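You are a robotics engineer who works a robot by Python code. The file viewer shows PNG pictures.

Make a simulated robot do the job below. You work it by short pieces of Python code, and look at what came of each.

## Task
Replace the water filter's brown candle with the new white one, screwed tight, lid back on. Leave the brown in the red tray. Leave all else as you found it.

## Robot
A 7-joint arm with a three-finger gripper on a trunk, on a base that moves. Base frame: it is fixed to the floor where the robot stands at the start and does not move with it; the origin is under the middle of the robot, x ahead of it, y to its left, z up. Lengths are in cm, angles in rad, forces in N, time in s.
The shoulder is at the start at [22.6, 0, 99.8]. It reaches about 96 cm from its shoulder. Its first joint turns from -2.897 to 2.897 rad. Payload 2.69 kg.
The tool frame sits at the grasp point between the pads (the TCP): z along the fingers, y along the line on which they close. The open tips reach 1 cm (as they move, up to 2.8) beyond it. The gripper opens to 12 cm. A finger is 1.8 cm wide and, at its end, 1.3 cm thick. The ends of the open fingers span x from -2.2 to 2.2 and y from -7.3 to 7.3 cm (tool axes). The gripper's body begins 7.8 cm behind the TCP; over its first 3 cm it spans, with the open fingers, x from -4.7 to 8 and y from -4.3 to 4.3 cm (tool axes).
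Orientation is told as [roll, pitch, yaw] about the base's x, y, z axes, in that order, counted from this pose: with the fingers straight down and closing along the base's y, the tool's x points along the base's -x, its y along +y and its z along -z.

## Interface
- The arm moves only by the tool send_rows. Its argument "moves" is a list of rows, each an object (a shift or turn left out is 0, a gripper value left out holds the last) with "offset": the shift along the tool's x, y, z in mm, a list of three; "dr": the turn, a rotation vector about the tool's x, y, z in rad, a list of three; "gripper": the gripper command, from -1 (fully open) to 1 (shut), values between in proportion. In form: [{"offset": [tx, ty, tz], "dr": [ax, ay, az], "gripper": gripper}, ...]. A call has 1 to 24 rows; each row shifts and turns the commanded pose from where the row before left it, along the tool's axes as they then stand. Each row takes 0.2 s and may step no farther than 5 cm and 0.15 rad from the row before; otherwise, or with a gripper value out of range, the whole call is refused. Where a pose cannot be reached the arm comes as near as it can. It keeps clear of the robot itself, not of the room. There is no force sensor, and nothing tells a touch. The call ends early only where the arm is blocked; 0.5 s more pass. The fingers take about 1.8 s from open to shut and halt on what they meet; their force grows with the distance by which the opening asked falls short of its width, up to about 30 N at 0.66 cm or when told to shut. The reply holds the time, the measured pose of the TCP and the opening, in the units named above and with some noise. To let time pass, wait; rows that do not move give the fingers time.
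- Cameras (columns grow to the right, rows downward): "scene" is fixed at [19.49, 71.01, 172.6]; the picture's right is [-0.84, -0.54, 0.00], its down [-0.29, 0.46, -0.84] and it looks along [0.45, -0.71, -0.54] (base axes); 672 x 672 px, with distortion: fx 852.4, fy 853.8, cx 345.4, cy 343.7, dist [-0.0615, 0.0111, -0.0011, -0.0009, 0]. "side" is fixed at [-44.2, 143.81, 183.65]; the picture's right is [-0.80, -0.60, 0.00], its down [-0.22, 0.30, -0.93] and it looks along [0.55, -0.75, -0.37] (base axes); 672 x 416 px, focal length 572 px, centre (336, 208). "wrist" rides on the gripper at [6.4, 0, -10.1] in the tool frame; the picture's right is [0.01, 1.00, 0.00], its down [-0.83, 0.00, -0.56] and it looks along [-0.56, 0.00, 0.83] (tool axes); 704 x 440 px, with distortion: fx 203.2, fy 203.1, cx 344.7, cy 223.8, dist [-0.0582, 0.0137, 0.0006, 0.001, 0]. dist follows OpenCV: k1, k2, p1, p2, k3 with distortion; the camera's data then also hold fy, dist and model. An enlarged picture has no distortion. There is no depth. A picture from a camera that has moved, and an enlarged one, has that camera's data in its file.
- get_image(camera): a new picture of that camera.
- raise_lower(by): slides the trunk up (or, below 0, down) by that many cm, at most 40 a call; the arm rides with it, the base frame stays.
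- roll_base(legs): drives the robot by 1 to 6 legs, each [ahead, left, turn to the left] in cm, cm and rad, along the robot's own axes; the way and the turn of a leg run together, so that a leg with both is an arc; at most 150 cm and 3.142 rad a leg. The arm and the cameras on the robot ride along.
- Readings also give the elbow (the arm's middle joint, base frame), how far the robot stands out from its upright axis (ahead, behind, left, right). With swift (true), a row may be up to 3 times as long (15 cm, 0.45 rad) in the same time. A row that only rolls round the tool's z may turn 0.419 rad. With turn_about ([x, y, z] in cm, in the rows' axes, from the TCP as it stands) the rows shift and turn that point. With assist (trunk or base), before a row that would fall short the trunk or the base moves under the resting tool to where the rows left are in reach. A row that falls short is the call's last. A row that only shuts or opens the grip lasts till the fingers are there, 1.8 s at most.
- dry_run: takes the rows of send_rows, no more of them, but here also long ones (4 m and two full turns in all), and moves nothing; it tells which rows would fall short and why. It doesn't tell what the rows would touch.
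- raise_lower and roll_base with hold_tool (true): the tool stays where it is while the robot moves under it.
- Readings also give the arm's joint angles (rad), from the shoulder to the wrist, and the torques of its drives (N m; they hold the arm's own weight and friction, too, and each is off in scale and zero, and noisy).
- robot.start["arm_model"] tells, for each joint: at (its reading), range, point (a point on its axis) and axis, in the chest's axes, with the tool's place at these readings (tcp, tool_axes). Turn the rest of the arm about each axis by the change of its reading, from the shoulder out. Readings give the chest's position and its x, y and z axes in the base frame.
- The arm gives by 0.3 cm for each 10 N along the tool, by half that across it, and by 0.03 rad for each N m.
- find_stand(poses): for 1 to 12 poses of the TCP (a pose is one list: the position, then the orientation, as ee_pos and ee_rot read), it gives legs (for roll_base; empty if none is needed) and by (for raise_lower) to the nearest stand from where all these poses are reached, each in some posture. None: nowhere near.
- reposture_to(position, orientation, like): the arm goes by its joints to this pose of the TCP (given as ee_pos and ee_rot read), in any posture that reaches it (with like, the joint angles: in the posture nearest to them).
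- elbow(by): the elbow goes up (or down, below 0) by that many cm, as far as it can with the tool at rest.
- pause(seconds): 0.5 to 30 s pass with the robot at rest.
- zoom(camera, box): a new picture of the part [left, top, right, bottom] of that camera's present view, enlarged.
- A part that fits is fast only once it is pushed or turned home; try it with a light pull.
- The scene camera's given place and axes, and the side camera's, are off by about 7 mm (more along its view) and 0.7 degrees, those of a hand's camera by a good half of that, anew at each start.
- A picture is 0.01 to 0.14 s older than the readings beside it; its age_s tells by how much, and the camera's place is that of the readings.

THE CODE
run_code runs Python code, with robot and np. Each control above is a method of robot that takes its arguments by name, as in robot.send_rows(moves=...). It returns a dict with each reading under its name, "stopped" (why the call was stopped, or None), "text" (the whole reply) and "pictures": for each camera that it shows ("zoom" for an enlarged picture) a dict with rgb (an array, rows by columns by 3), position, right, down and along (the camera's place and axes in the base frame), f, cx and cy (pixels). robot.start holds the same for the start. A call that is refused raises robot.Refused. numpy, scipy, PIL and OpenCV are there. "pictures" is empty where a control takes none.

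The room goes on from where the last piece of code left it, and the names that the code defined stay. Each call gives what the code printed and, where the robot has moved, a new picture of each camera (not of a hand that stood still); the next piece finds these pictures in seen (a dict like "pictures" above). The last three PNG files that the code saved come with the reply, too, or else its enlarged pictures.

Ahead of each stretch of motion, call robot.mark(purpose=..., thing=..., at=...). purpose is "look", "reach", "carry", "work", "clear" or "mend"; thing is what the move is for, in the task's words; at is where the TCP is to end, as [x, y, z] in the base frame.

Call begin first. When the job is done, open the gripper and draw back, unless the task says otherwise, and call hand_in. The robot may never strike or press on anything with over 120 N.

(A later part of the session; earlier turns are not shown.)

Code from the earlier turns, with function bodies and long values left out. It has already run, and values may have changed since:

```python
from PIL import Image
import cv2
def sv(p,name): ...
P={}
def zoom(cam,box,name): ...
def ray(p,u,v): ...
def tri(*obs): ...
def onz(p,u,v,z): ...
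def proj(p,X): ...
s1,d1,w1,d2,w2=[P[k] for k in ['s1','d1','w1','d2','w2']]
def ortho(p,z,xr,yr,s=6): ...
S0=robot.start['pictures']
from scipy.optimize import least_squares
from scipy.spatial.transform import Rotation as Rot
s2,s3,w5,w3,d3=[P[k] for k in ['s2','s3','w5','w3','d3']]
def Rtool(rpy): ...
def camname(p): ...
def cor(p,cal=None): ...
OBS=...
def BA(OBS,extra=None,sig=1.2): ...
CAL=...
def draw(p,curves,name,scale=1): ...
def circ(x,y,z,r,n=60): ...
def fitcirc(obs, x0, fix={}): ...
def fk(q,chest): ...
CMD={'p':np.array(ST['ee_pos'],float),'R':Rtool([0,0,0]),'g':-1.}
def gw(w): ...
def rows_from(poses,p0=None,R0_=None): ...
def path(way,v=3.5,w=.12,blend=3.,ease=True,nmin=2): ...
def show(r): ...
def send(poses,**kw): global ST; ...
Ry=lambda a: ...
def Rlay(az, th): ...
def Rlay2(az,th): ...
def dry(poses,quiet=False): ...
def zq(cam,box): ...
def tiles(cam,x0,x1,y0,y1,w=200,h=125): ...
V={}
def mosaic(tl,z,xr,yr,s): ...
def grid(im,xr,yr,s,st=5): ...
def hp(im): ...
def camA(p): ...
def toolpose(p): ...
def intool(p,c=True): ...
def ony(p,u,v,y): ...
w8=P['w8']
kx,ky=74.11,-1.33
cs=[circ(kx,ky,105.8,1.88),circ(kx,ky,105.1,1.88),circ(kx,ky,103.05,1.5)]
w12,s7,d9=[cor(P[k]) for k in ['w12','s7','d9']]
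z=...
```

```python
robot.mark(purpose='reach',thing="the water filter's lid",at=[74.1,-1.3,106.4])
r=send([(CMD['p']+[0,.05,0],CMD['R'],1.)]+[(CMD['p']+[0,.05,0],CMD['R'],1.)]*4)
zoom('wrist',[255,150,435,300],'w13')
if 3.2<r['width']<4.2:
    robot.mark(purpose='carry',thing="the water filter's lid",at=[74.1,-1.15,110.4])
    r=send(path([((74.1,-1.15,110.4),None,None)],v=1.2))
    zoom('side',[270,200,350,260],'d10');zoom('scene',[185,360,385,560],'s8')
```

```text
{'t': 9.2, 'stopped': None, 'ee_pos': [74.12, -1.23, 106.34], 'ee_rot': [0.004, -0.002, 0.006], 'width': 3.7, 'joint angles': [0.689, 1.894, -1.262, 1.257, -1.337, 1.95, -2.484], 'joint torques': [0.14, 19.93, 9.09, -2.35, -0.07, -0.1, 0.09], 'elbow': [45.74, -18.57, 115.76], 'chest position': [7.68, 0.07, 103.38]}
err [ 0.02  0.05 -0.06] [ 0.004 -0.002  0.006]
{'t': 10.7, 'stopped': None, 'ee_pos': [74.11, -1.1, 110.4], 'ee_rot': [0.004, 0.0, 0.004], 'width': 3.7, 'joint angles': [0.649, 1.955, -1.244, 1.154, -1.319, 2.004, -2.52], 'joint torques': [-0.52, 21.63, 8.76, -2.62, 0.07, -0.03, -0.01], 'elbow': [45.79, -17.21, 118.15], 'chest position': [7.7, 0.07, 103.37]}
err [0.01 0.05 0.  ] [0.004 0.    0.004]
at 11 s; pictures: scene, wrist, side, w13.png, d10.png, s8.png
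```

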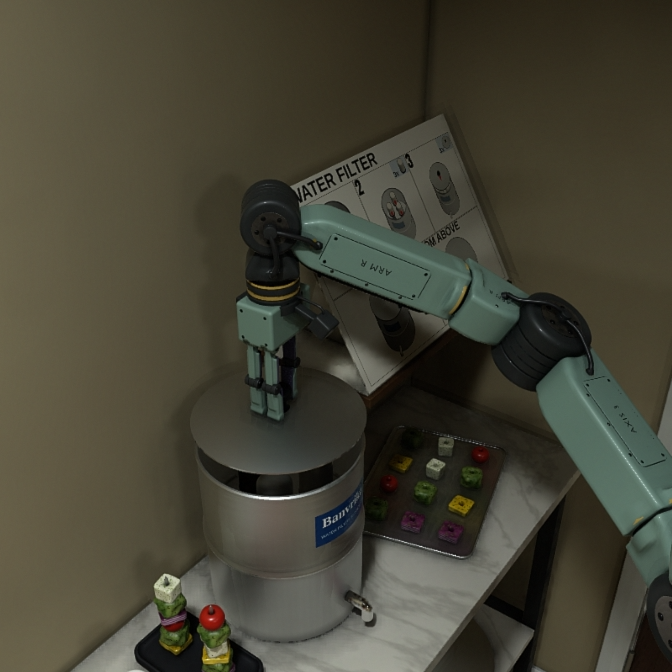

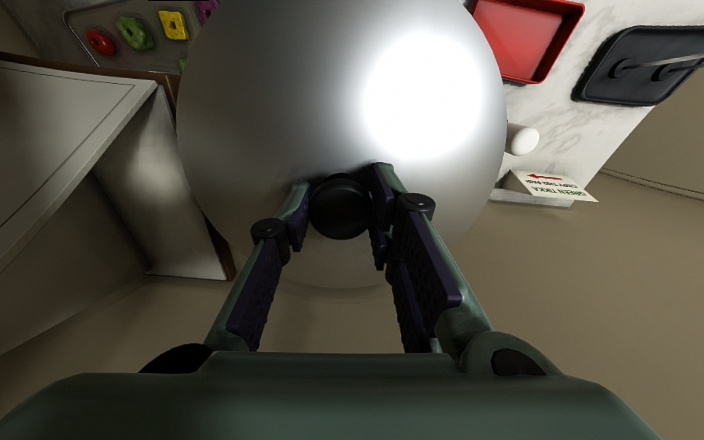

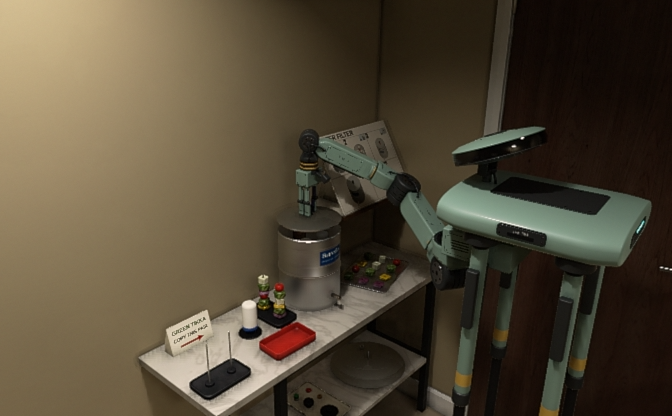

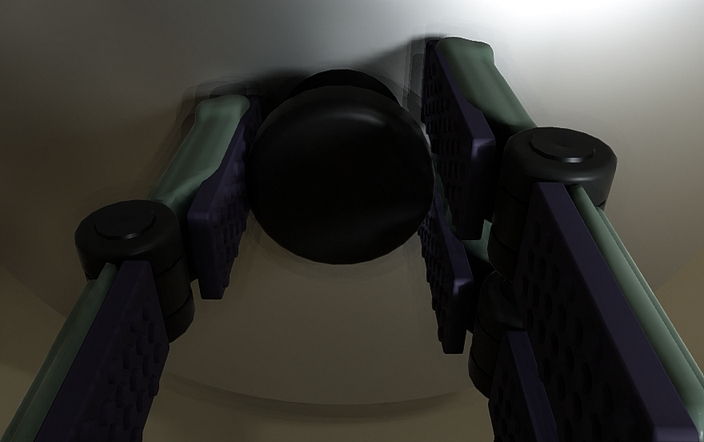

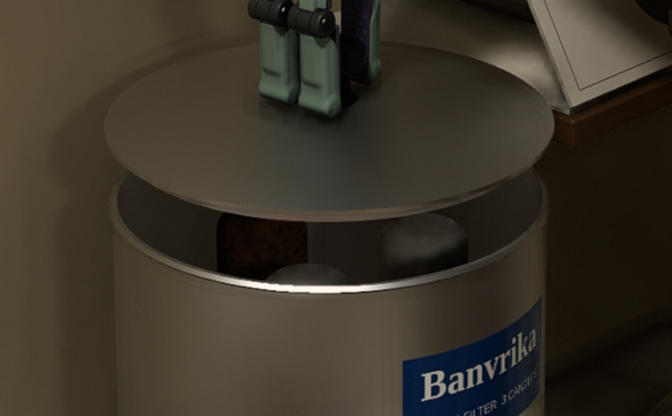

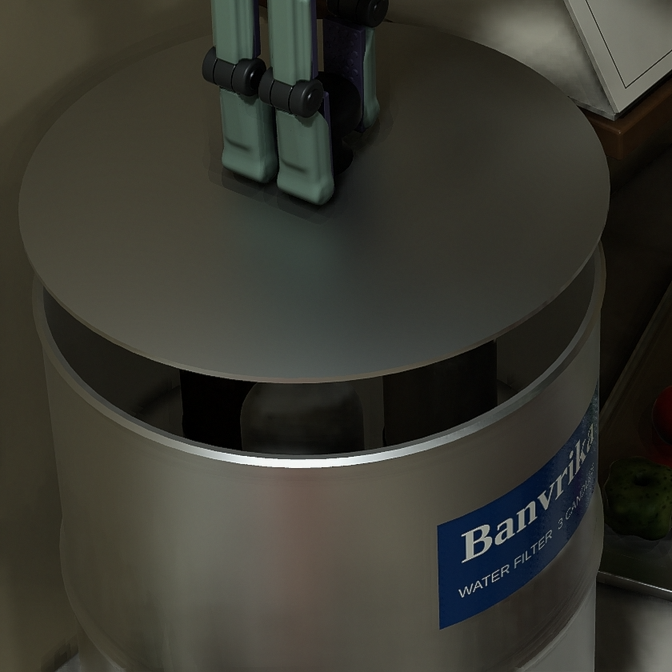

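```python
zoom('side',[270,212,310,242],'d11');zoom('side',[310,212,350,242],'d12')
Image.fromarray(np.vstack([P['d11']['rgb'],P['d12']['rgb']])).point(lambda v:255*(v/255)**.6).save('a.png')
s8,d10=P['s8'],P['d10']
print('lid',fitcirc([(s8,300,382),(s8,20,210),(s8,100,330),(s8,500,340),(s8,610,190),(s8,100,82),(s8,520,62),(s8,200,371),(d10,104,125),(d10,553,122),(d10,330,220),(d10,200,199),(d10,470,197),(d10,200,60),(d10,470,60)],[74,-1.2,105.7,11.5]))
print('rim outer',fitcirc([(s8,300,467),(s8,33,300),(s8,100,414),(s8,200,456),(s8,500,424),(s8,606,280),(d10,110,205),(d10,548,200),(d10,330,293),(d10,200,272),(d10,470,268)],[74,-1.2,101.5,11.5]))
print('rim inner',fitcirc([(s8,300,458),(s8,44,300),(s8,100,402),(s8,200,446),(s8,500,411),(s8,596,280),(d10,118,205),(d10,541,200),(d10,330,286),(d10,200,264),(d10,470,260)],[74,-1.2,101.5,11.5]))
```

```text
lid (array([ 74.06,  -1.43, 105.56,  11.59]), array([ 0.06, -0.01, -0.09,  0.24, -0.1 ,  0.25,  0.06,  0.02, -0.02,
       -0.19,  0.3 , -0.36, -0.08, -0.09,  0.  ]))
rim outer (array([ 73.4 ,  -0.54, 102.01,  11.24]), array([-0.12,  0.09,  0.07, -0.04,  0.11,  0.03, -0.01, -0.08,  0.28,
       -0.25, -0.09]))
rim inner (array([ 73.26,  -0.37, 102.3 ,  10.83]), array([-0.08,  0.05,  0.12, -0.03,  0.04,  0.02, -0.01, -0.03,  0.29,
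       -0.27, -0.09]))
at 11 s; pictures: d11.png, d12.png, a.png
```

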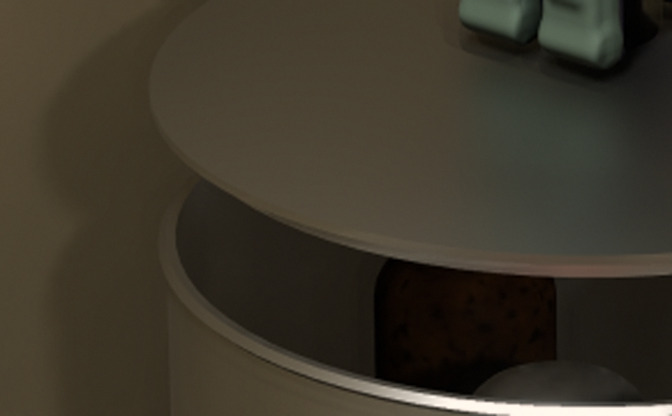

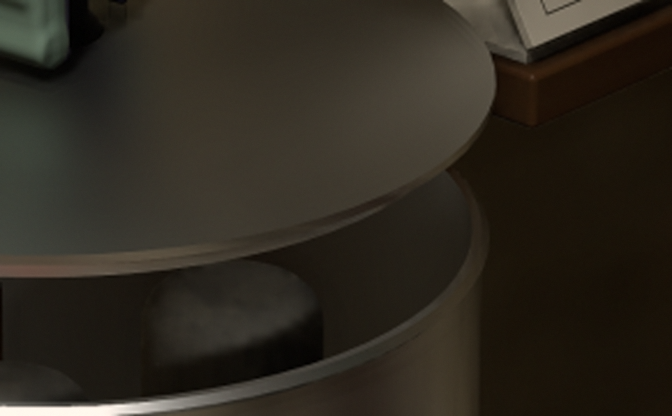

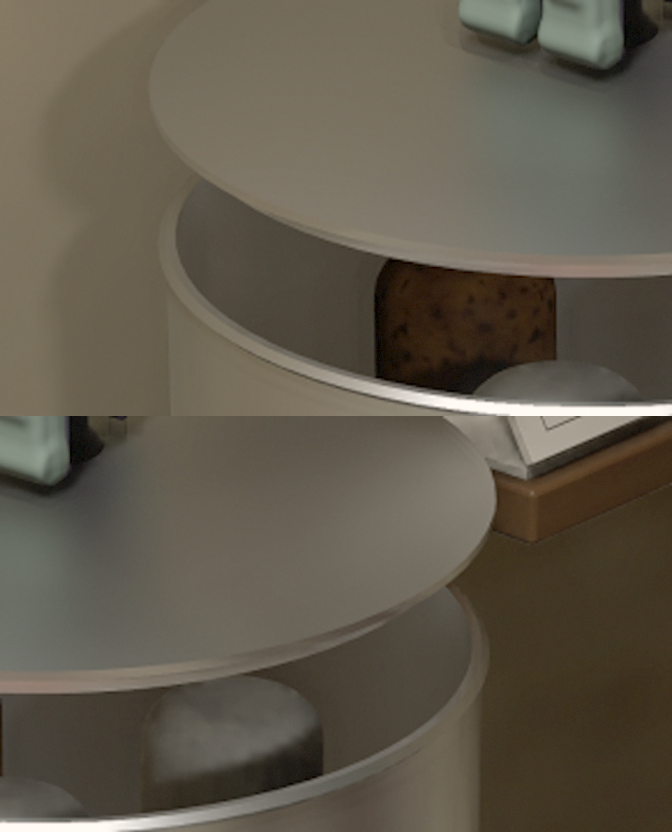

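```python
ps=path([((67,0.3,110.6),Ry(0),None),((49.2,-4.2,110),None,None),((48.2,-6.8,98),None,None),((48.2,-6.8,80.3),None,None)],v=3.6,blend=4)
for p,_,_ in ps: print(p.round(1),round(np.hypot(p[0]-74.1,p[1]+1.3),1),end=' | ')
print(len(ps))
r=dry(ps)
if not r['would fall short']:
    robot.mark(purpose='carry',thing="the water filter's lid",at=[51.6,-7,79.3])
    r=send(ps)
    zoom('side',[300,265,400,340],'d13');zoom('scene',[320,520,540,672],'s9');zoom('scene',[185,380,385,580],'s10')
```

```text
[ 72.9  -0.9 110.4] 1.3 | [ 70.4  -0.4 110.5] 3.8 | [ 6.700e+01 -1.000e-01  1.105e+02] 7.1 | [ 63.6  -0.6 110.5] 10.5 | [ 60.2  -1.4 110.4] 13.9 | [ 56.8  -2.3 110.3] 17.3 | [ 53.5  -3.1 110.1] 20.7 | [ 50.6  -4.  109.5] 23.6 | [ 49.1  -4.7 107.4] 25.2 | [ 48.7  -5.5 104.1] 25.7 | [ 48.4  -6.2 100.7] 26.1 | [48.3 -6.7 97.3] 26.4 | [48.2 -6.8 93.9] 26.5 | [48.2 -6.8 90.4] 26.5 | [48.2 -6.8 86.9] 26.5 | [48.2 -6.8 83.4] 26.5 | [48.2 -6.8 81.3] 26.5 | [48.2 -6.8 80.3] 26.5 | 18
every row is in reach
Traceback (most recent call last):
  File "code25", line 6, in <module>
    if not r['would fall short']:
           ~^^^^^^^^^^^^^^^^^^^^
KeyError: 'would fall short'
at 11 s; pictures: scene, wrist, side
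```

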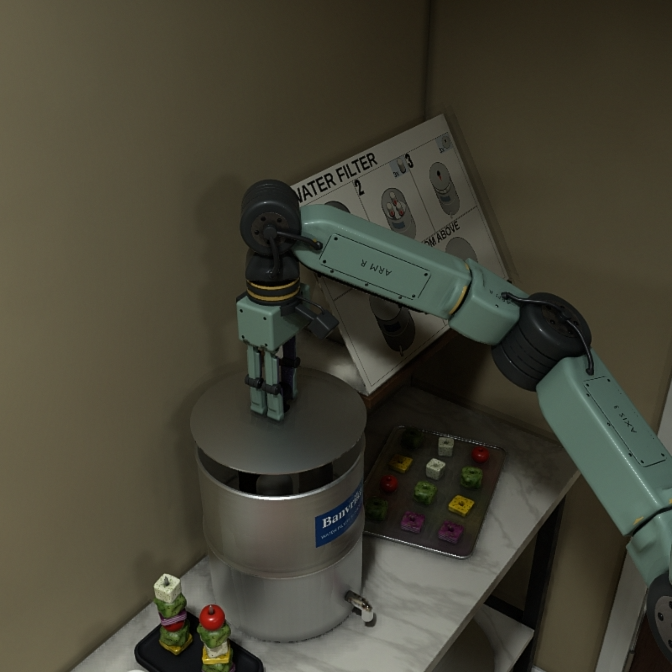

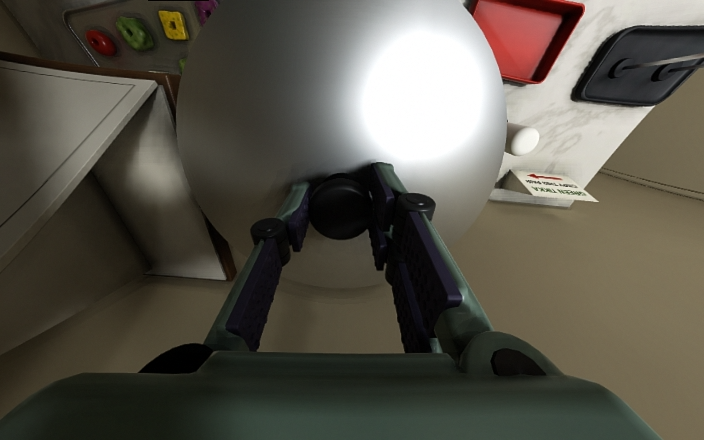

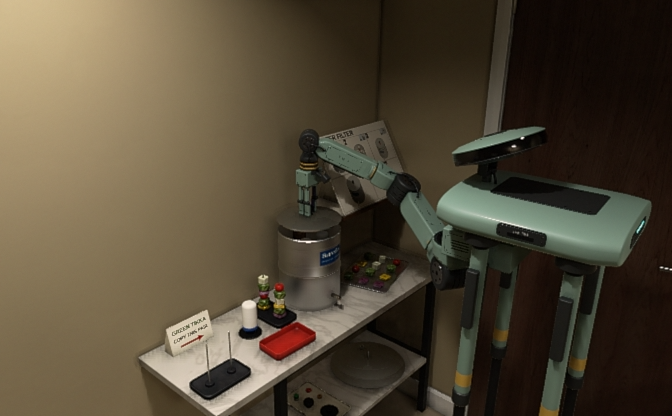

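```python
robot.mark(purpose='carry',thing="the water filter's lid",at=[51.6,-7,79.3])
r=send(ps)
print(toolpose(zq('wrist',[200,100,500,300]))[0])
zoom('side',[300,265,400,340],'d13');zoom('scene',[320,520,540,672],'s9');zoom('scene',[185,380,385,580],'s10')
```

```text
{'t': 14.8, 'stopped': None, 'ee_pos': [48.24, -6.72, 80.27], 'ee_rot': [0.004, -0.002, 0.004], 'width': 3.7, 'joint angles': [1.438, 1.646, -1.581, 2.442, -1.529, 1.501, -2.143], 'joint torques': [0.23, 12.98, 9.24, -1.0, 0.02, -0.02, -0.02], 'elbow': [26.03, -35.05, 106.04], 'chest position': [7.69, 0.07, 103.37]}
err [ 0.04  0.08 -0.03] [ 0.004 -0.002  0.004]
[48.19861644 -6.74070777 80.36929952]
at 15 s; pictures: scene, wrist, side, d13.png, s9.png, s10.png
```

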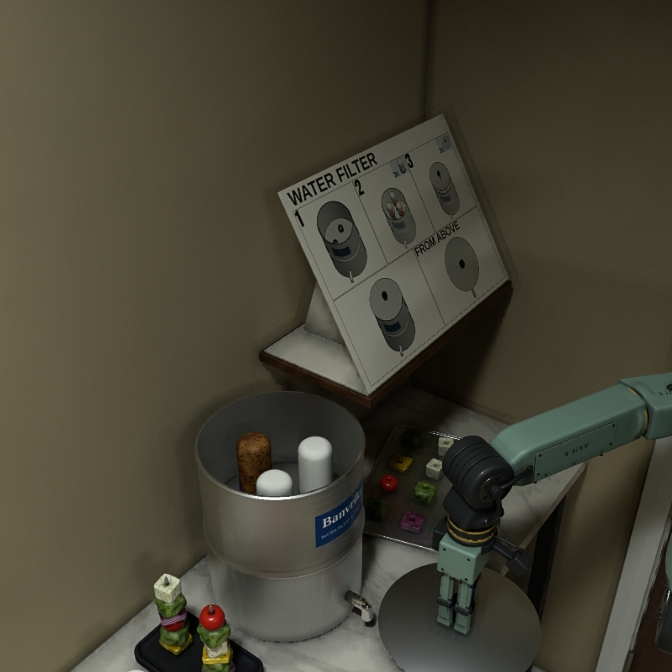

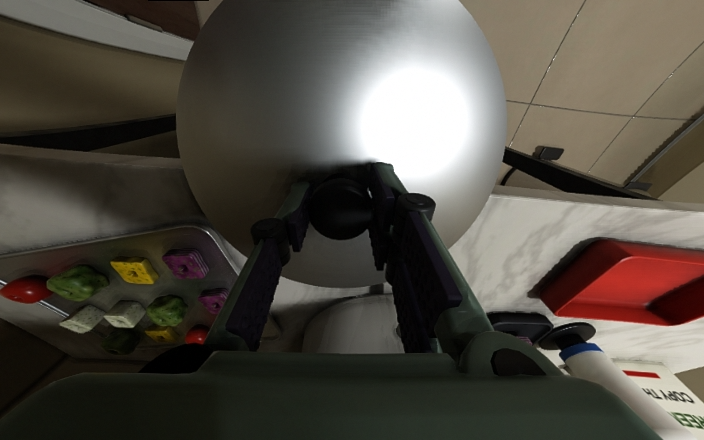

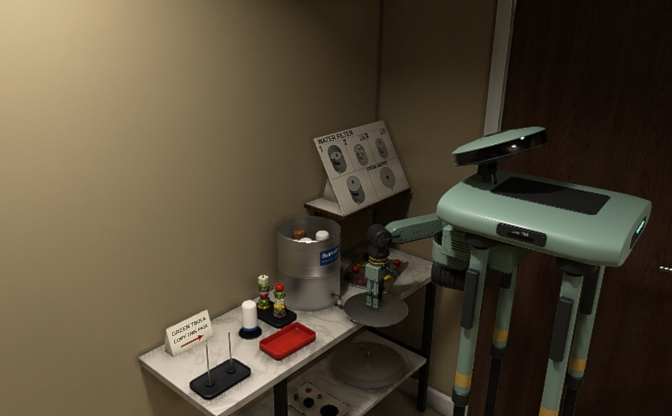

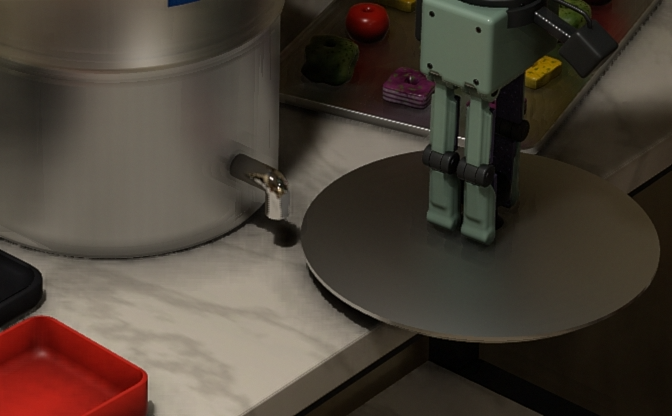

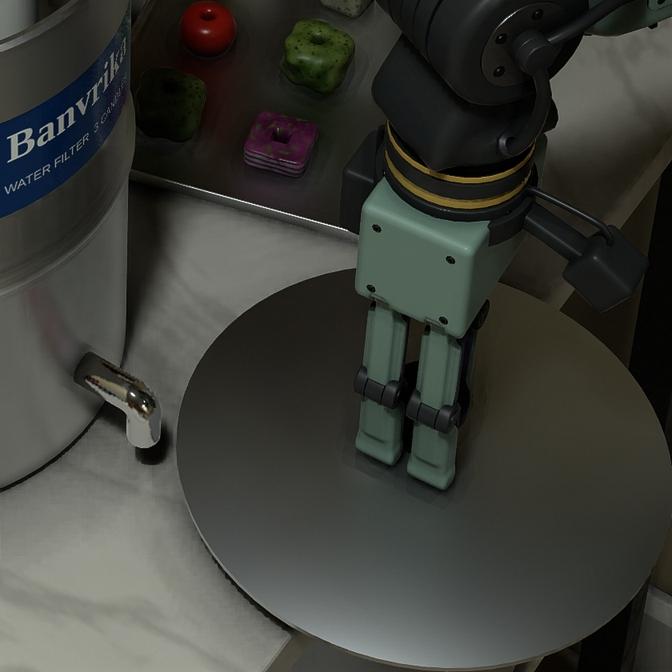

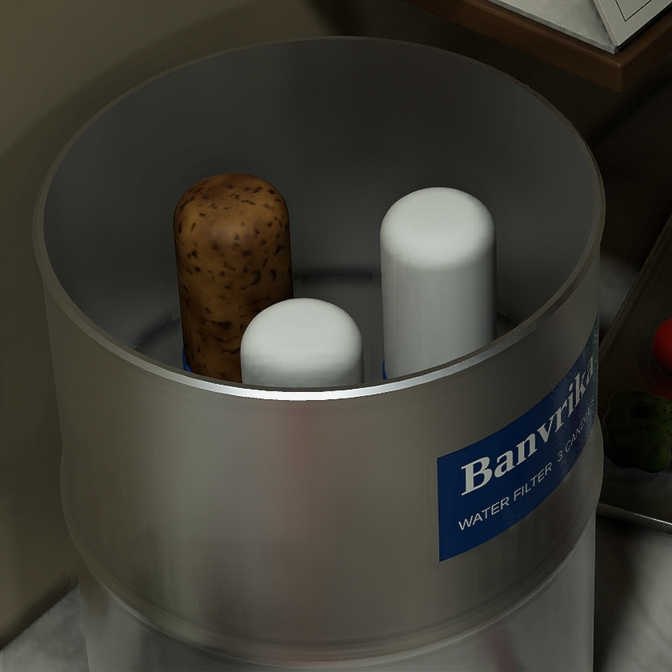

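```python
V[2]=tiles('wrist',0,700,140,330)
def cmp(ta,tb,z,pts,s=15,h=2.0,m=1.5):
    out=[]
    for x,y in pts:
        xr=(x-h-m,x+h+m);yr=(y-h-m,y+h+m)
        a=hp(mosaic(ta,z,xr,yr,s));b=hp(mosaic(tb,z,xr,yr,s));k=int(m*s)
        mm=cv2.matchTemplate(b,a[k:-k,k:-k],cv2.TM_CCOEFF_NORMED);_,mx,_,loc=cv2.minMaxLoc(mm)
        print(x,y,round(mx,2),'dx',round(-(loc[1]-k)/s,2),'dy',round(-(loc[0]-k)/s,2))
cmp(V[1],V[2],73.6,[(54,12),(56,14.5),(58,13),(49.7,-27),(49.5,-23)])
xr,yr,s=(44,72),(-30,42),15
Image.fromarray(np.vstack([grid(mosaic(V[2],73.6,xr,yr,s),xr,yr,s)])).save('o.png')
cs=[circ(48.2,-6.75,75.6,11.55,200),circ(51.6,-7,74.6,11.55,200),circ(59.5,-.6,76.4,.7,20)]
draw(P['s9'],cs,'a.png');draw(P['d13'],cs,'b.png')
```

```text
54 12 0.31 dx 0.47 dy 0.73
56 14.5 0.46 dx 0.47 dy 0.8
58 13 0.6 dx 0.47 dy 0.73
49.7 -27 0.74 dx 0.2 dy -0.53
49.5 -23 0.82 dx -0.73 dy -1.07
at 15 s; pictures: o.png, a.png, b.png
```

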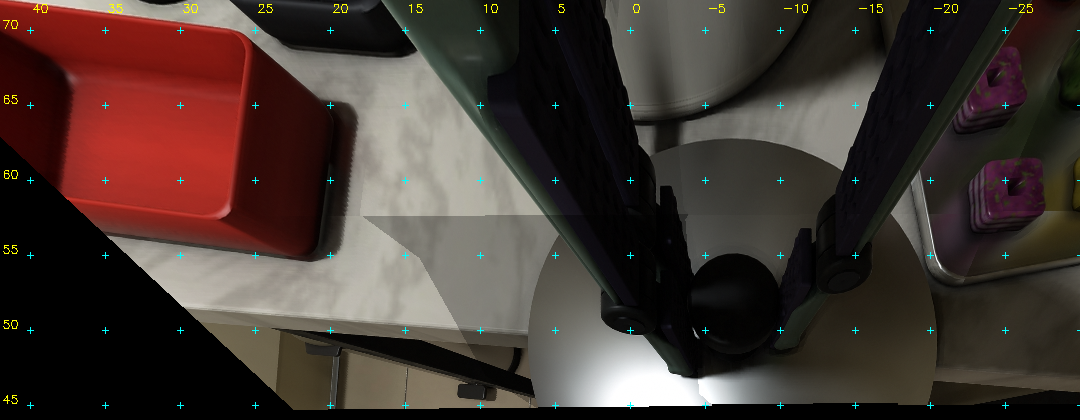

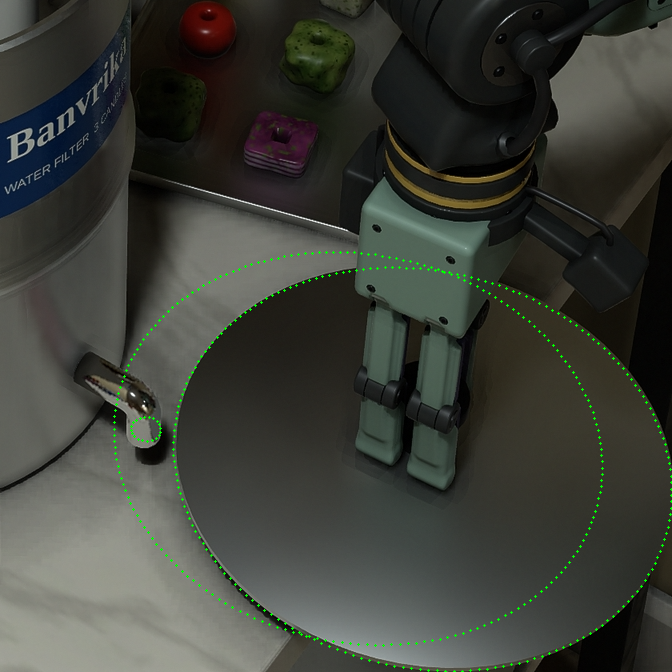

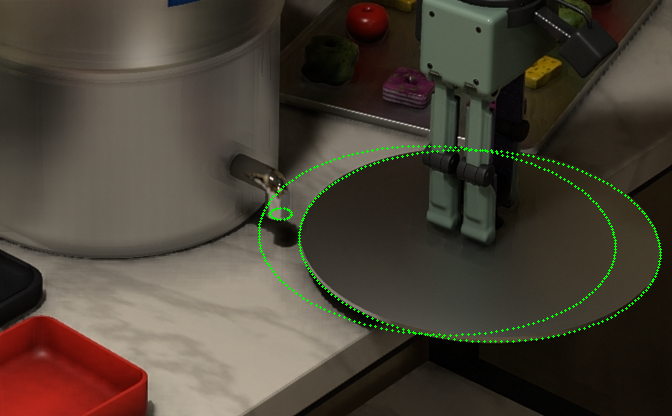

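```python
# automatic table-plane matches between views
V['sc']=tiles('scene',330,560,430,672,w=125,h=125)+[P['s3']]
V['sd']=[zq('side',[x,y,x+110,y+68]) for x,y in [(290,290),(260,320),(210,340),(150,340),(340,262)]]
def find_tile(tl,Xw):
    best=None
    for p in tl:
        q=cor(p)
        if (Xw-q['position'])@q['along']<=0: continue
        u,v=proj(q,Xw)[0];H,W=p['rgb'].shape[:2];m=min(u,W-1-u,v,H-1-v)
        if best is None or m>best[0]: best=(m,p,u,v)
    return best
def match(ta,tb,z,x,y,s=15,h=2.0,m=1.2,thr=.6):
    xr=(x-h-m,x+h+m);yr=(y-h-m,y+h+m)
    A=mosaic(ta,z,xr,yr,s);B=mosaic(tb,z,xr,yr,s)
    if (A.sum(2)==0).mean()>.02 or (B.sum(2)==0).mean()>.02: return None
    a=hp(A);b=hp(B);k=int(m*s)
    mm=cv2.matchTemplate(b,a[k:-k,k:-k],cv2.TM_CCOEFF_NORMED);_,mx,_,(i,j)=cv2.minMaxLoc(mm)
    if mx<thr or min(i,j)<1 or max(i,j)>2*k-1: return None
    di=(mm[j,i-1]-mm[j,i+1])/(2*(mm[j,i-1]-2*mm[j,i]+mm[j,i+1]));dj=(mm[j-1,i]-mm[j+1,i])/(2*(mm[j-1,i]-2*mm[j,i]+mm[j+1,i]))
    return np.array([x-(j+dj-k)/s,y-(i+di-k)/s,z]),mx
zt=74.2;AUTO={}
for x,y in [(53.5,14),(53.5,10),(56,12),(58,14),(60,12),(62,14),(60,8),(56,8),(53,6),(64,10.5),(56,5),(53.5,1),(54,-5),(54,-11),(59,-9),(59,-13),(62,-13),(55,42),(58,41),(57,46)]:
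    ob=[];Xw=np.array([x,y,zt]);b=find_tile(V[1],Xw)
    if b is None or b[0]<5: continue
    ob.append(b[1:]);s_=''
    for k in (0,2,'sc','sd'):
        mt=match(V[1],V[k],zt,x,y)
        if mt is not None:
            b=find_tile(V[k],mt[0]);ob.append(b[1:]);s_+=f' {k}:{(mt[0]-Xw)[:2].round(2)} {mt[1]:.2f}'
    print(x,y,s_)
    if len(ob)>1: AUTO[f't{x}_{y}']=ob
zoom('scene',[340,585,390,635],'s11');zoom('side',[326,288,356,312],'d14')
```

```text
Traceback (most recent call last):
  File "code28", line 3, in <module>
    V['sc']=tiles('scene',330,560,430,672,w=125,h=125)+[P['s3']]
            ~~~~~^^^^^^^^^^^^^^^^^^^^^^^^^^^^^^^^^^^^^
  File "code14", line 8, in tiles
    out.append(zq(cam,[x,y,min(x+w,704),min(y+h,440)]))
               ~~^^^^^^^^^^^^^^^^^^^^^^^^^^^^^^^^^^^^^
  File "code14", line 3, in zq
    return robot.zoom(camera=cam,box=[int(b) for b in box])['pictures']['zoom']
           ~~~~~~~~~~^^^^^^^^^^^^^^^^^^^^^^^^^^^^^^^^^^^^^^
Refused: the box must be [left, top, right, bottom]
at 15 s; pictures: 116_zoom.png, 117_zoom.png, 118_zoom.png
```

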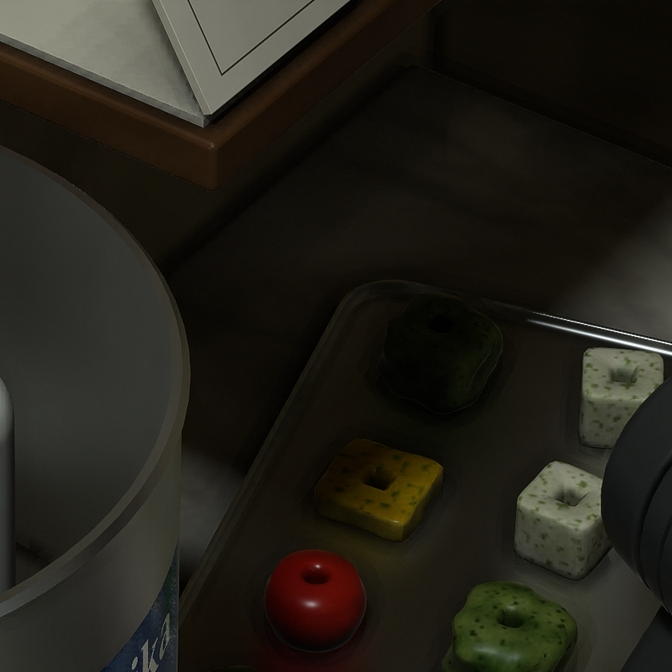

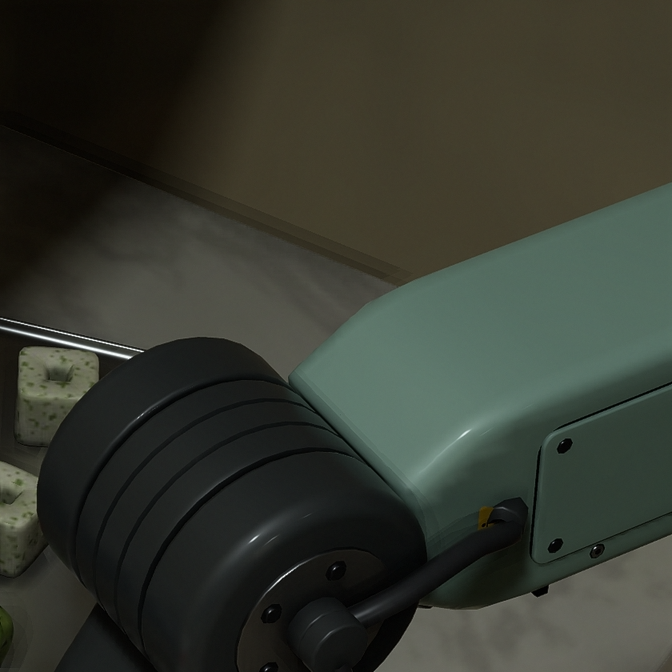

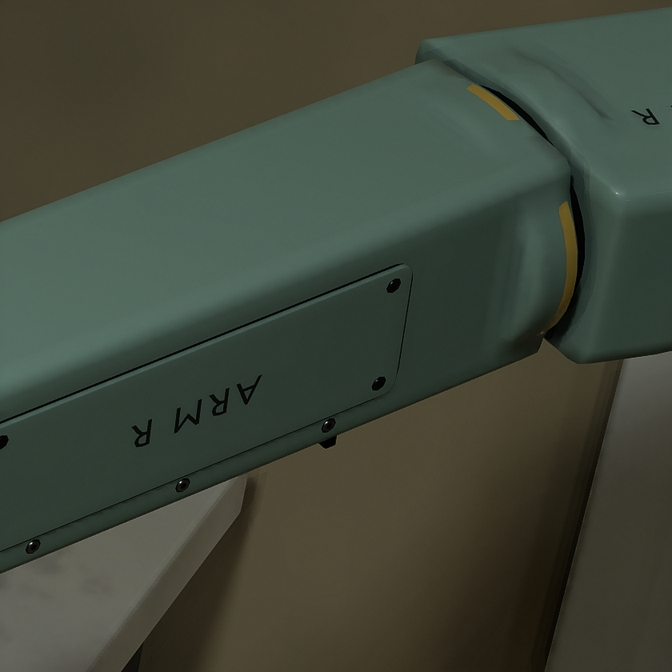

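```python
V['sc']=[zq('scene',[x,y,x+130,y+130]) for x,y in [(250,542),(340,542),(340,450)]]
V['sd']=[zq('side',[x,y,x+110,y+68]) for x,y in [(290,290),(260,320),(210,340),(150,340),(340,262)]]
def find_tile(tl,Xw):
    best=None
    for p in tl:
        q=cor(p)
        if (Xw-q['position'])@q['along']<=0: continue
        u,v=proj(q,Xw)[0];H,W=p['rgb'].shape[:2];m=min(u,W-1-u,v,H-1-v)
        if best is None or m>best[0]: best=(m,p,u,v)
    return best
def match(ta,tb,z,x,y,s=15,h=2.0,m=1.2,thr=.6):
    xr=(x-h-m,x+h+m);yr=(y-h-m,y+h+m)
    A=mosaic(ta,z,xr,yr,s);B=mosaic(tb,z,xr,yr,s)
    if (A.sum(2)==0).mean()>.02 or (B.sum(2)==0).mean()>.02: return None
    a=hp(A);b=hp(B);k=int(m*s)
    mm=cv2.matchTemplate(b,a[k:-k,k:-k],cv2.TM_CCOEFF_NORMED);_,mx,_,(i,j)=cv2.minMaxLoc(mm)
    if mx<thr or min(i,j)<1 or max(i,j)>2*k-1: return None
    di=(mm[j,i-1]-mm[j,i+1])/(2*(mm[j,i-1]-2*mm[j,i]+mm[j,i+1]));dj=(mm[j-1,i]-mm[j+1,i])/(2*(mm[j-1,i]-2*mm[j,i]+mm[j+1,i]))
    return np.array([x-(j+dj-k)/s,y-(i+di-k)/s,z]),mx
zt=74.2;AUTO={}
for x,y in [(53.5,14),(53.5,10),(56,12),(58,14),(60,12),(62,14),(60,8),(56,8),(53,6),(64,10.5),(56,5),(53.5,1),(54,-5),(54,-11),(59,-9),(59,-13),(62,-13),(55,42),(58,41),(57,46)]:
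    ob=[];Xw=np.array([x,y,zt]);b=find_tile(V[1],Xw)
    if b is None or b[0]<5: continue
    ob.append(b[1:]);s_=''
    for k in (0,2,'sc','sd'):
        mt=match(V[1],V[k],zt,x,y,thr=.5)
        if mt is not None:
            b=find_tile(V[k],mt[0]);ob.append(b[1:]);s_+=f' {k}:{(mt[0]-Xw)[:2].round(2)} {mt[1]:.2f}'
    print(x,y,s_)
    if len(ob)>1: AUTO[f't{x}_{y}']=ob
zoom('scene',[340,585,390,635],'s11');zoom('side',[326,288,356,312],'d14');zoom('wrist',[100,230,240,340],'w14')
```

```text
53.5 14  0:[-0.18  0.13] 0.91 2:[0.   0.06] 0.50 sd:[-0.14  0.22] 0.94
53.5 10  0:[-0.16  0.12] 0.78 sd:[-0.14  0.24] 0.68
56 12  0:[-0.18  0.15] 0.95 sd:[-0.16  0.26] 0.94
58 14  0:[-0.17  0.14] 0.96 2:[-0.    0.08] 0.56
60 12  0:[-0.16  0.15] 0.99 2:[-0.04  0.06] 0.98 sd:[-0.14  0.24] 0.98
62 14  0:[-0.17  0.14] 0.98 2:[-0.05  0.08] 0.98
60 8  0:[-0.17  0.14] 0.88 sd:[-0.17  0.25] 0.88
56 8  0:[-0.11  0.13] 0.88 sd:[-0.12  0.27] 0.88
53 6  0:[0.04 0.14] 0.72 sd:[0.79 0.31] 0.59
64 10.5  0:[-0.18  0.14] 0.97 sd:[-0.2   0.23] 0.96
56 5  0:[-0.14  0.1 ] 0.77 sd:[0.07 0.32] 0.60
53.5 1  0:[-0.07  0.12] 0.90
54 -5  0:[-0.09  0.13] 0.96
54 -11  0:[-0.07  0.14] 0.91
59 -9  0:[-0.03  0.14] 0.86
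59 -13  0:[-0.11  0.12] 0.70
62 -13 
55 42  0:[-0.27  0.18] 0.94 sd:[-0.14  0.14] 0.92
58 41  0:[-0.23  0.18] 0.98 sd:[-0.1   0.13] 0.93
57 46  sd:[ 0.13 -0.29] 0.85
at 15 s; pictures: s11.png, d14.png, w14.png
```

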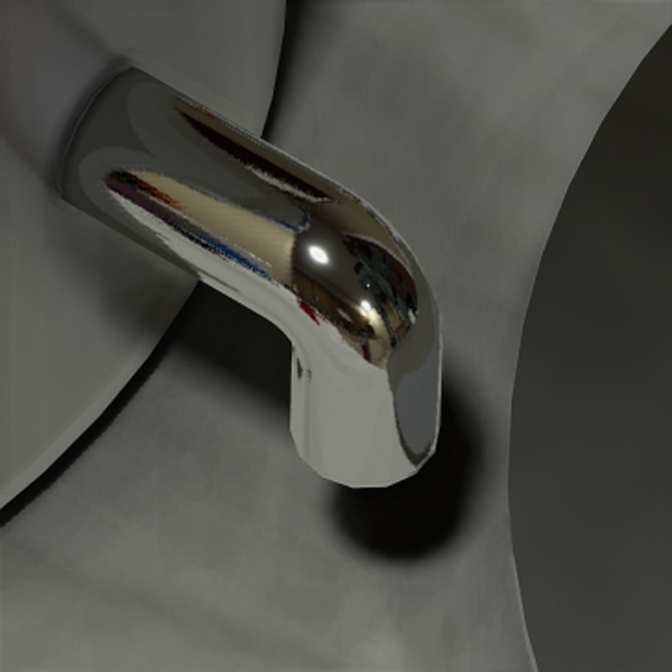

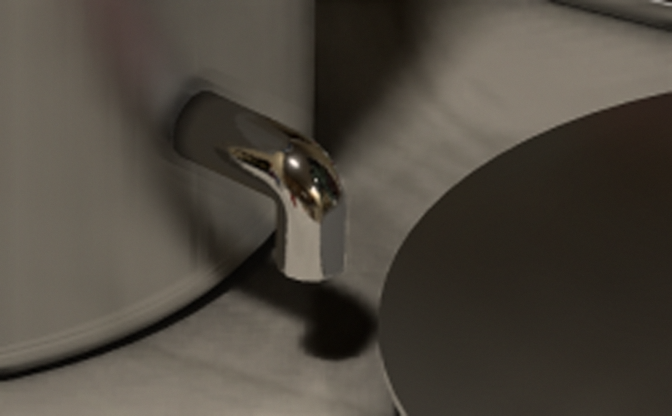

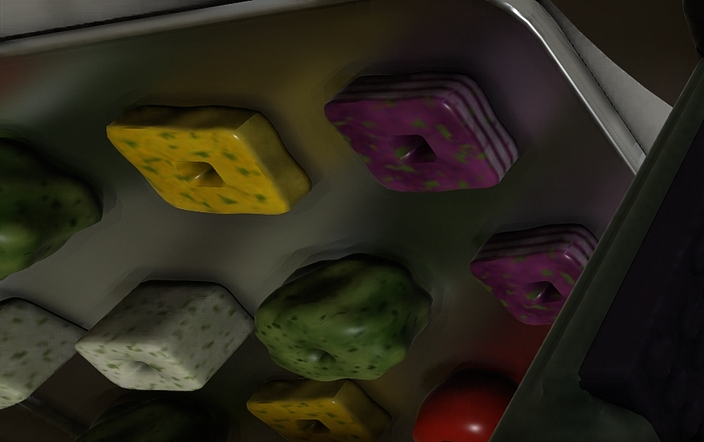

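```python
def isV0(p): return camname(p)=='wrist' and np.linalg.norm(p['position']-S0['wrist']['position'])<.05
def cor(p,cal=None):
    cal=cal or CAL;c=cal[camname(p)];A=camA(p)
    B=A@Rot.from_rotvec(c[3:]).as_matrix()
    q=dict(p);q['position']=p['position']+A@c[:3]
    if isV0(p) and 'v0' in cal:
        Rz=Rot.from_rotvec([0,0,cal['v0'][2]]).as_matrix();B=Rz@B;q['position']=Rz@(q['position']-[50,0,0])+[50,0,0]+np.r_[cal['v0'][:2],0]
    q['right'],q['down'],q['along']=B.T
    return q
g=lambda k:P[k]
OBS2=dict(OBS);OBS2.pop('cardBL');OBS2.pop('on2');OBS2.pop('yel');OBS2.pop('knob');OBS2.pop('ctop')
OBS2['on1']=OBS['on1']+[(g('w14'),413,149),(g('s9'),282,133)]
OBS2['on2']=[(w5,533,238),(d1,521,274),(g('w14'),543,292)]
OBS2['yel']=[(w5,380,163),(d1,596,263),(g('w14'),202,174)]
OBS2['sk1']=OBS['sk1']+[(g('f2'),168,184)]
OBS2['sk2']=OBS['sk2']+[(g('f2'),140,285)]
OBS2['cardin']=[(g('w12'),108,63),(g('s7'),543,363),(g('d9'),515,239)]
OBS2['shelfc']=[(g('w12'),185,42),(g('s7'),539,424),(g('d9'),507,287)]
for k in ['t53.5_14','t56_12','t58_14','t60_12','t62_14','t60_8','t56_8','t64_10.5','t54_-5','t54_-11','t59_-9','t55_42','t58_41']: OBS2[k]=AUTO[k]
p_0,p_1,p_g,p_2=S0['wrist'],g('f1'),g('w12'),g('w14')
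TOBS={'UL':[(s1,429,225,p_0),(g('s9'),376,228,p_2),(g('d13'),431,13,p_2)],
'UR':[(s1,505,256,p_0),(g('s6'),538,5,p_1),(g('s7'),75,187,p_g),(g('s9'),451,260,p_2),(g('d13'),476,26,p_2)],
'LL':[(s1,427,293,p_0),(g('s6'),444,68,p_1),(g('s9'),371,289,p_2),(g('d13'),431,69,p_2),(g('d9'),23,39,p_g),(d1,398,18,p_0)],
'LR':[(s1,501,325,p_0),(g('s6'),538,103,p_1),(g('s7'),82,301,p_g),(g('s9'),444,321,p_2),(g('d13'),475,82,p_2),(g('d9'),102,62,p_g),(d1,434,28,p_0)]}
def tp(p,cal):
    t,R=toolpose(p)
    if isV0(p):
        Rz=Rot.from_rotvec([0,0,cal['v0'][2]]).as_matrix();return Rz@(t-[50,0,0])+[50,0,0]+np.r_[cal['v0'][:2],0],Rz@R
    return t,R
FING=[(w1,331,58,(.8,-6.05,.9)),(w1,347,111,(-.8,-6.05,.9)),(w2,549,98,(2.1,6.05,.9)),(w2,494,274,(-2.1,6.05,.9))]
def BA2(OBS,TOBS,extra=None,verbose=True):
    names=list(OBS);tn=list(TOBS)
    X0=np.array([tri(*[(cor(p),u,v) for p,u,v in OBS[n]])[0] for n in names]);T0=np.array([{'UL':(-1.7,3.5,-12),'UR':(1.7,3.5,-12),'LL':(-1.7,3.5,-8.5),'LR':(1.7,3.5,-8.5)}.get(n,(0,0,0)) for n in tn],float)
    def unpack(x): return {'scene':x[:6],'side':x[6:12],'wrist':x[12:18],'v0':x[18:21]},dict(zip(names+tn,x[22:].reshape(-1,3))),x[21]
    def res(x,pr=False):
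        cal,X,zt=unpack(x);r=[]
        for n in names:
            e=[(proj(cor(p,cal),X[n])[0]-[u,v])/(1.2*max(1,p['f']/2000)) for p,u,v in OBS[n]];r+=list(np.ravel(e))
            if n[0]=='t' and n[1].isdigit(): r.append((X[n][2]-zt)/.01)
            if pr: print(n,X[n].round(2),np.round(e,1).tolist())
        for n in tn:
            e=[]
            for p,u,v,pw in TOBS[n]:
                t,R=tp(pw,cal);e.append((proj(cor(p,cal),t+R@X[n])[0]-[u,v])/(1.2*max(1,p['f']/2000)))
            r+=list(np.ravel(e))
            if pr: print(n,X[n].round(2),np.round(e,1).tolist())
        r+=[(X['UL'][0]+X['UR'][0])/.05,(X['LL'][0]+X['LR'][0])/.05,(X['UL'][1]-X['UR'][1])/.03,(X['LL'][1]-X['LR'][1])/.03,(X['UL'][2]-X['UR'][2])/.03,(X['LL'][2]-X['LR'][2])/.03]
        for p,u,v,xt in FING:
            t,R=tp(p,cal);e=(proj(cor(p,cal),t+R@np.array(xt))[0]-[u,v])/4;r+=list(e)
            if pr: print('f',e.round(1))
        for k,s in (('scene',1),('side',1),('wrist',.55)):
            r+=list(cal[k][:3]/(np.array([.45,.45,.8])*s))+list(cal[k][3:]/(np.radians(.5)*s))
        r+=list(cal['v0']/[.3,.3,.003])
        if extra: r+=list(extra(X))
        return np.array(r)
    x0=np.r_[CAL['scene'],CAL['side'],CAL['wrist'],CAL.get('v0',np.zeros(3)),74.2,X0.ravel(),T0.ravel()]
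    s=least_squares(res,x0,loss='soft_l1',x_scale=np.r_[[1,1,1,.01,.01,.01]*3,1,1,.01,1,np.ones(X0.size+T0.size)],max_nfev=40)
    cal,X,zt=unpack(s.x)
    for k in cal: print(k,cal[k][:3].round(3),np.degrees(cal[k][3:]).round(2))
    print('table',zt)
    if verbose: res(s.x,True)
    return cal,X,zt
import time;t0=time.time()
ex=lambda X:[(X['on1'][2]-X['on2'][2])/.05,(X['sk1'][2]-X['sk2'][2])/.05,(X['lab1'][0]-X['lab2'][0])/.05,(X['lab1'][1]-X['lab2'][1])/.05]
CAL,X,ZT=BA2(OBS2,TOBS,ex);print(time.time()-t0)
print('spout',tri((cor(P['s11']),363,432),(cor(P['d14']),311,266),(cor(P['w6']),353,217),(cor(P['w9']),363,143)))
```

```text
scene [-0.186 -1.648  0.842] [0.21 0.91 0.31]
side [-0.11   0.427  0.119] [ 0.07  0.26 -0.53]
wrist [0.197 0.085 0.782] [ 0.08 -0.08 -0.21]
v0 [ 0.127 -0.141 -0.003] []
table 74.0183756358206
sk1 [71.96 17.65 89.  ] [[-0.5, -0.0], [0.2, 0.1], [-0.9, -0.0], [0.2, -0.3]]
sk2 [79.85 17.05 88.99] [[0.1, 0.3], [-0.8, 0.4], [0.5, -0.0]]
lab1 [64.58  4.88 97.61] [[-0.2, 0.1], [-0.3, -0.6], [-0.8, -1.0]]
lab2 [64.58  4.87 92.12] [[0.2, 0.0], [-0.2, -0.1], [0.6, 0.1]]
tom [ 61.11 -42.52  76.58] [[-0.6, 0.2], [-0.4, -0.1], [-0.2, 0.4]]
on1 [ 57.54 -23.14  75.55] [[-0.0, -0.9], [-0.3, 0.9], [0.3, -1.0], [0.3, 0.1], [73.4, 20.2]]
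signBL [83.83 38.73 73.17] [[-0.1, -0.1], [-0.0, -0.1]]
signTL [85.47 38.21 83.28] [[-0.2, -0.2], [-0.0, -0.2]]
on2 [ 63.83 -21.92  75.56] [[-0.4, 0.7], [0.4, 1.1], [0.1, -0.1]]
yel [ 58.57 -29.35  75.53] [[0.3, 0.1], [0.1, 1.0], [-0.2, 0.1]]
cardin [ 67.62 -14.09 105.17] [[0.2, -0.1], [0.6, -0.5], [-0.2, -0.4]]
shelfc [ 66.99 -12.73 103.86] [[-0.1, 0.0], [-0.0, 0.2], [-0.3, 0.2]]
t53.5_14 [53.68 14.   74.02] [[-0.0, 0.1], [0.2, 0.3], [-0.1, -0.3], [-0.0, -0.0]]
t56_12 [56.17 12.   74.02] [[0.0, -0.1], [0.1, 0.2], [0.1, -0.1]]
t58_14 [58.16 14.01 74.02] [[0.1, -0.2], [0.3, 0.1], [-0.2, -0.0]]
t60_12 [60.14 12.01 74.02] [[0.2, -0.4], [0.3, -0.2], [-0.2, 0.5], [0.3, 0.2]]
t62_14 [62.12 14.01 74.02] [[0.2, -0.6], [0.4, -0.3], [-0.3, 0.5]]
t60_8 [60.16  8.   74.02] [[-0.1, -0.1], [0.2, 0.2], [0.1, 0.0]]
t56_8 [56.19  8.   74.02] [[-0.1, 0.2], [0.2, -0.2], [0.3, -0.0]]
t64_10.5 [64.15 10.49 74.02] [[-0.2, -0.2], [0.2, 0.2], [-0.0, -0.0]]
t54_-5 [54.18 -5.   74.02] [[-0.1, 0.1], [0.1, -0.1]]
t54_-11 [ 54.18 -10.99  74.02] [[-0.0, 0.1], [0.0, -0.2]]
t59_-9 [59.19 -8.99 74.02] [[-0.0, 0.3], [0.0, -0.4]]
t55_42 [55.16 41.96 74.02] [[0.3, -0.3], [-0.3, 0.2], [-0.1, -0.3]]
t58_41 [58.17 40.96 74.02] [[0.2, 0.0], [-0.1, -0.0], [0.0, -0.2]]
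UL [ -1.68   4.22 -12.84] [[-0.6, -0.7], [0.6, 0.4], [0.3, -0.1]]
UR [  1.69   4.22 -12.84] [[-0.1, -0.6], [-0.1, 1.3], [0.0, -0.4], [-0.5, 0.1], [0.9, 1.2]]
LL [-1.69  4.22 -9.26] [[-0.1, -0.1], [0.2, 1.0], [0.0, -0.6], [-0.8, -2.3], [-0.5, -0.6], [1.0, 20.2]]
LR [ 1.7   4.22 -9.26] [[0.7, 0.0], [0.2, 1.0], [-0.3, -0.7], [-0.4, -0.5], [0.4, -0.7], [-0.3, -0.9], [-1.7, 19.7]]
f [-0.2  0.2]
f [-0.2 -0.6]
f [0.1 0.5]
f [ 0.4 -1.3]
74.26422047615051
spout (array([ 5.953e+01, -2.000e-02,  7.671e+01]), [0.07, 0.05, 0.08, 0.17])
at 15 s; pictures: none, as the robot has not moved
```

```python
OBS2['on1']=OBS2['on1'][:-1];TOBS['LL']=TOBS['LL'][:-1];TOBS['LR']=TOBS['LR'][:-1]
CAL,X,ZT=BA2(OBS2,TOBS,ex,verbose=False)
print('spout',tri((cor(P['s11']),363,432),(cor(P['d14']),311,266),(cor(P['w6']),353,217),(cor(P['w9']),363,143)))
s9,d13=P['s9'],P['d13'];wn=robot.get_image(camera='wrist')['pictures']['wrist']
print('lid',fitcirc([(s9,177,450),(s9,230,321),(s9,330,272),(s9,560,316),(s9,640,388),(s9,640,572),(s9,470,668),(s9,300,633),(s9,210,552),(d13,301,235),(d13,660,250),(d13,400,155),(d13,600,178),(d13,500,337),(wn,177,122),(wn,506,125),(wn,340,287),(wn,214,230),(wn,475,222),(wn,200,30),(wn,480,30)],[48.2,-6.75,75.6,11.55]))
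print(toolpose(wn))
print('knob',tri((cor(w8),338,275),(cor(w1),307,367),(cor(s2),163,560)))
s10=P['s10']
print('rim',fitcirc([(s10,300,400),(s10,33,225),(s10,100,347),(s10,200,388),(s10,500,357),(s10,606,210),(s10,320,37),(s10,150,78),(s10,500,75),(d10,110,205),(d10,548,200),(d10,330,293),(d10,200,272),(d10,470,268)],[74,-1.2,101.5,11.5]))
print('base',fitcirc([(s1,260,607),(s1,160,581),(s1,360,580),(w3,320,268),(w3,250,278),(w3,400,300),(d1,330,386),(d1,400,375),(P['w9'],250,283),(P['w9'],450,289),(P['w9'],600,358),(P['w9'],150,314)],[74,-1.4,74,11]))
```

```text
scene [-0.172 -1.57   0.867] [0.24 0.91 0.31]
side [-0.078 -0.145 -0.052] [-0.08  0.25 -0.56]
wrist [0.2   0.065 0.781] [ 0.08 -0.09 -0.2 ]
v0 [ 0.118 -0.129 -0.003] []
table 74.0067672613792
spout (array([ 5.952e+01, -2.000e-02,  7.669e+01]), [0.06, 0.06, 0.07, 0.17])
lid (array([48.32, -6.69, 75.89, 11.47]), array([-0.09,  0.07,  0.01, -0.2 ,  0.03, -0.33, -0.02,  0.15,  0.06,
       -0.07,  0.11, -0.17, -0.06, -0.03,  0.06,  0.  , -0.13,  0.33,
        0.14,  0.13,  0.03]))
(array([48.19861644, -6.74070777, 80.36929952]), array([[-9.99997736e-01, -2.12361651e-03, -1.35150500e-04],
       [-2.12420460e-03,  9.99987569e-01,  4.51108840e-03],
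       [ 1.25568998e-04,  4.51136528e-03, -9.99989816e-01]]))
knob (array([ 74.25,  -1.3 , 105.82]), [0.15, 0.18, 0.12])
rim (array([ 73.77,  -0.77, 101.89,  11.27]), array([-0.08, -0.  ,  0.08, -0.06,  0.16,  0.04,  0.08,  0.09, -0.15,
       -0.03, -0.07,  0.28, -0.25, -0.09]))
base (array([73.79, -1.19, 74.18, 10.85]), array([-0.03,  0.02,  0.02, -0.1 ,  0.02,  0.05, -0.08,  0.12, -0.05,
       -0.01,  0.04,  0.02]))
at 15 s; pictures: none, as the robot has not moved
```

```python
robot.mark(purpose='carry',thing="the water filter's lid",at=[51.8,-7,79.5])
ps=[(np.array(q,float),Ry(0),None) for q in [(48.6,-6.85,80.1),(49.5,-6.9,80.0),(50.6,-6.95,79.95),(51.5,-7,79.9),(51.8,-7,79.8),(51.8,-7,79.62),(51.8,-7,79.48)]]
r=send(ps)
z=zoom('wrist',[255,150,435,300],'w15');print(toolpose(z)[0])
zoom('side',[320,280,400,330],'d15');zoom('scene',[320,520,540,672],'s12')
```

```text
{'t': 16.5, 'stopped': None, 'ee_pos': [51.93, -6.87, 79.54], 'ee_rot': [0.004, 0.0, 0.004], 'width': 3.7, 'joint angles': [1.365, 1.637, -1.609, 2.328, -1.546, 1.492, -2.183], 'joint torques': [-0.35, 13.04, 9.54, -0.6, -0.04, -0.18, -0.01], 'elbow': [28.5, -34.24, 105.72], 'chest position': [7.76, -0.03, 103.28]}
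err [0.13 0.13 0.06] [0.004 0.    0.004]
[51.87571879 -7.00616993 79.53484292]
at 17 s; pictures: scene, wrist, side, w15.png, d15.png, s12.png
```

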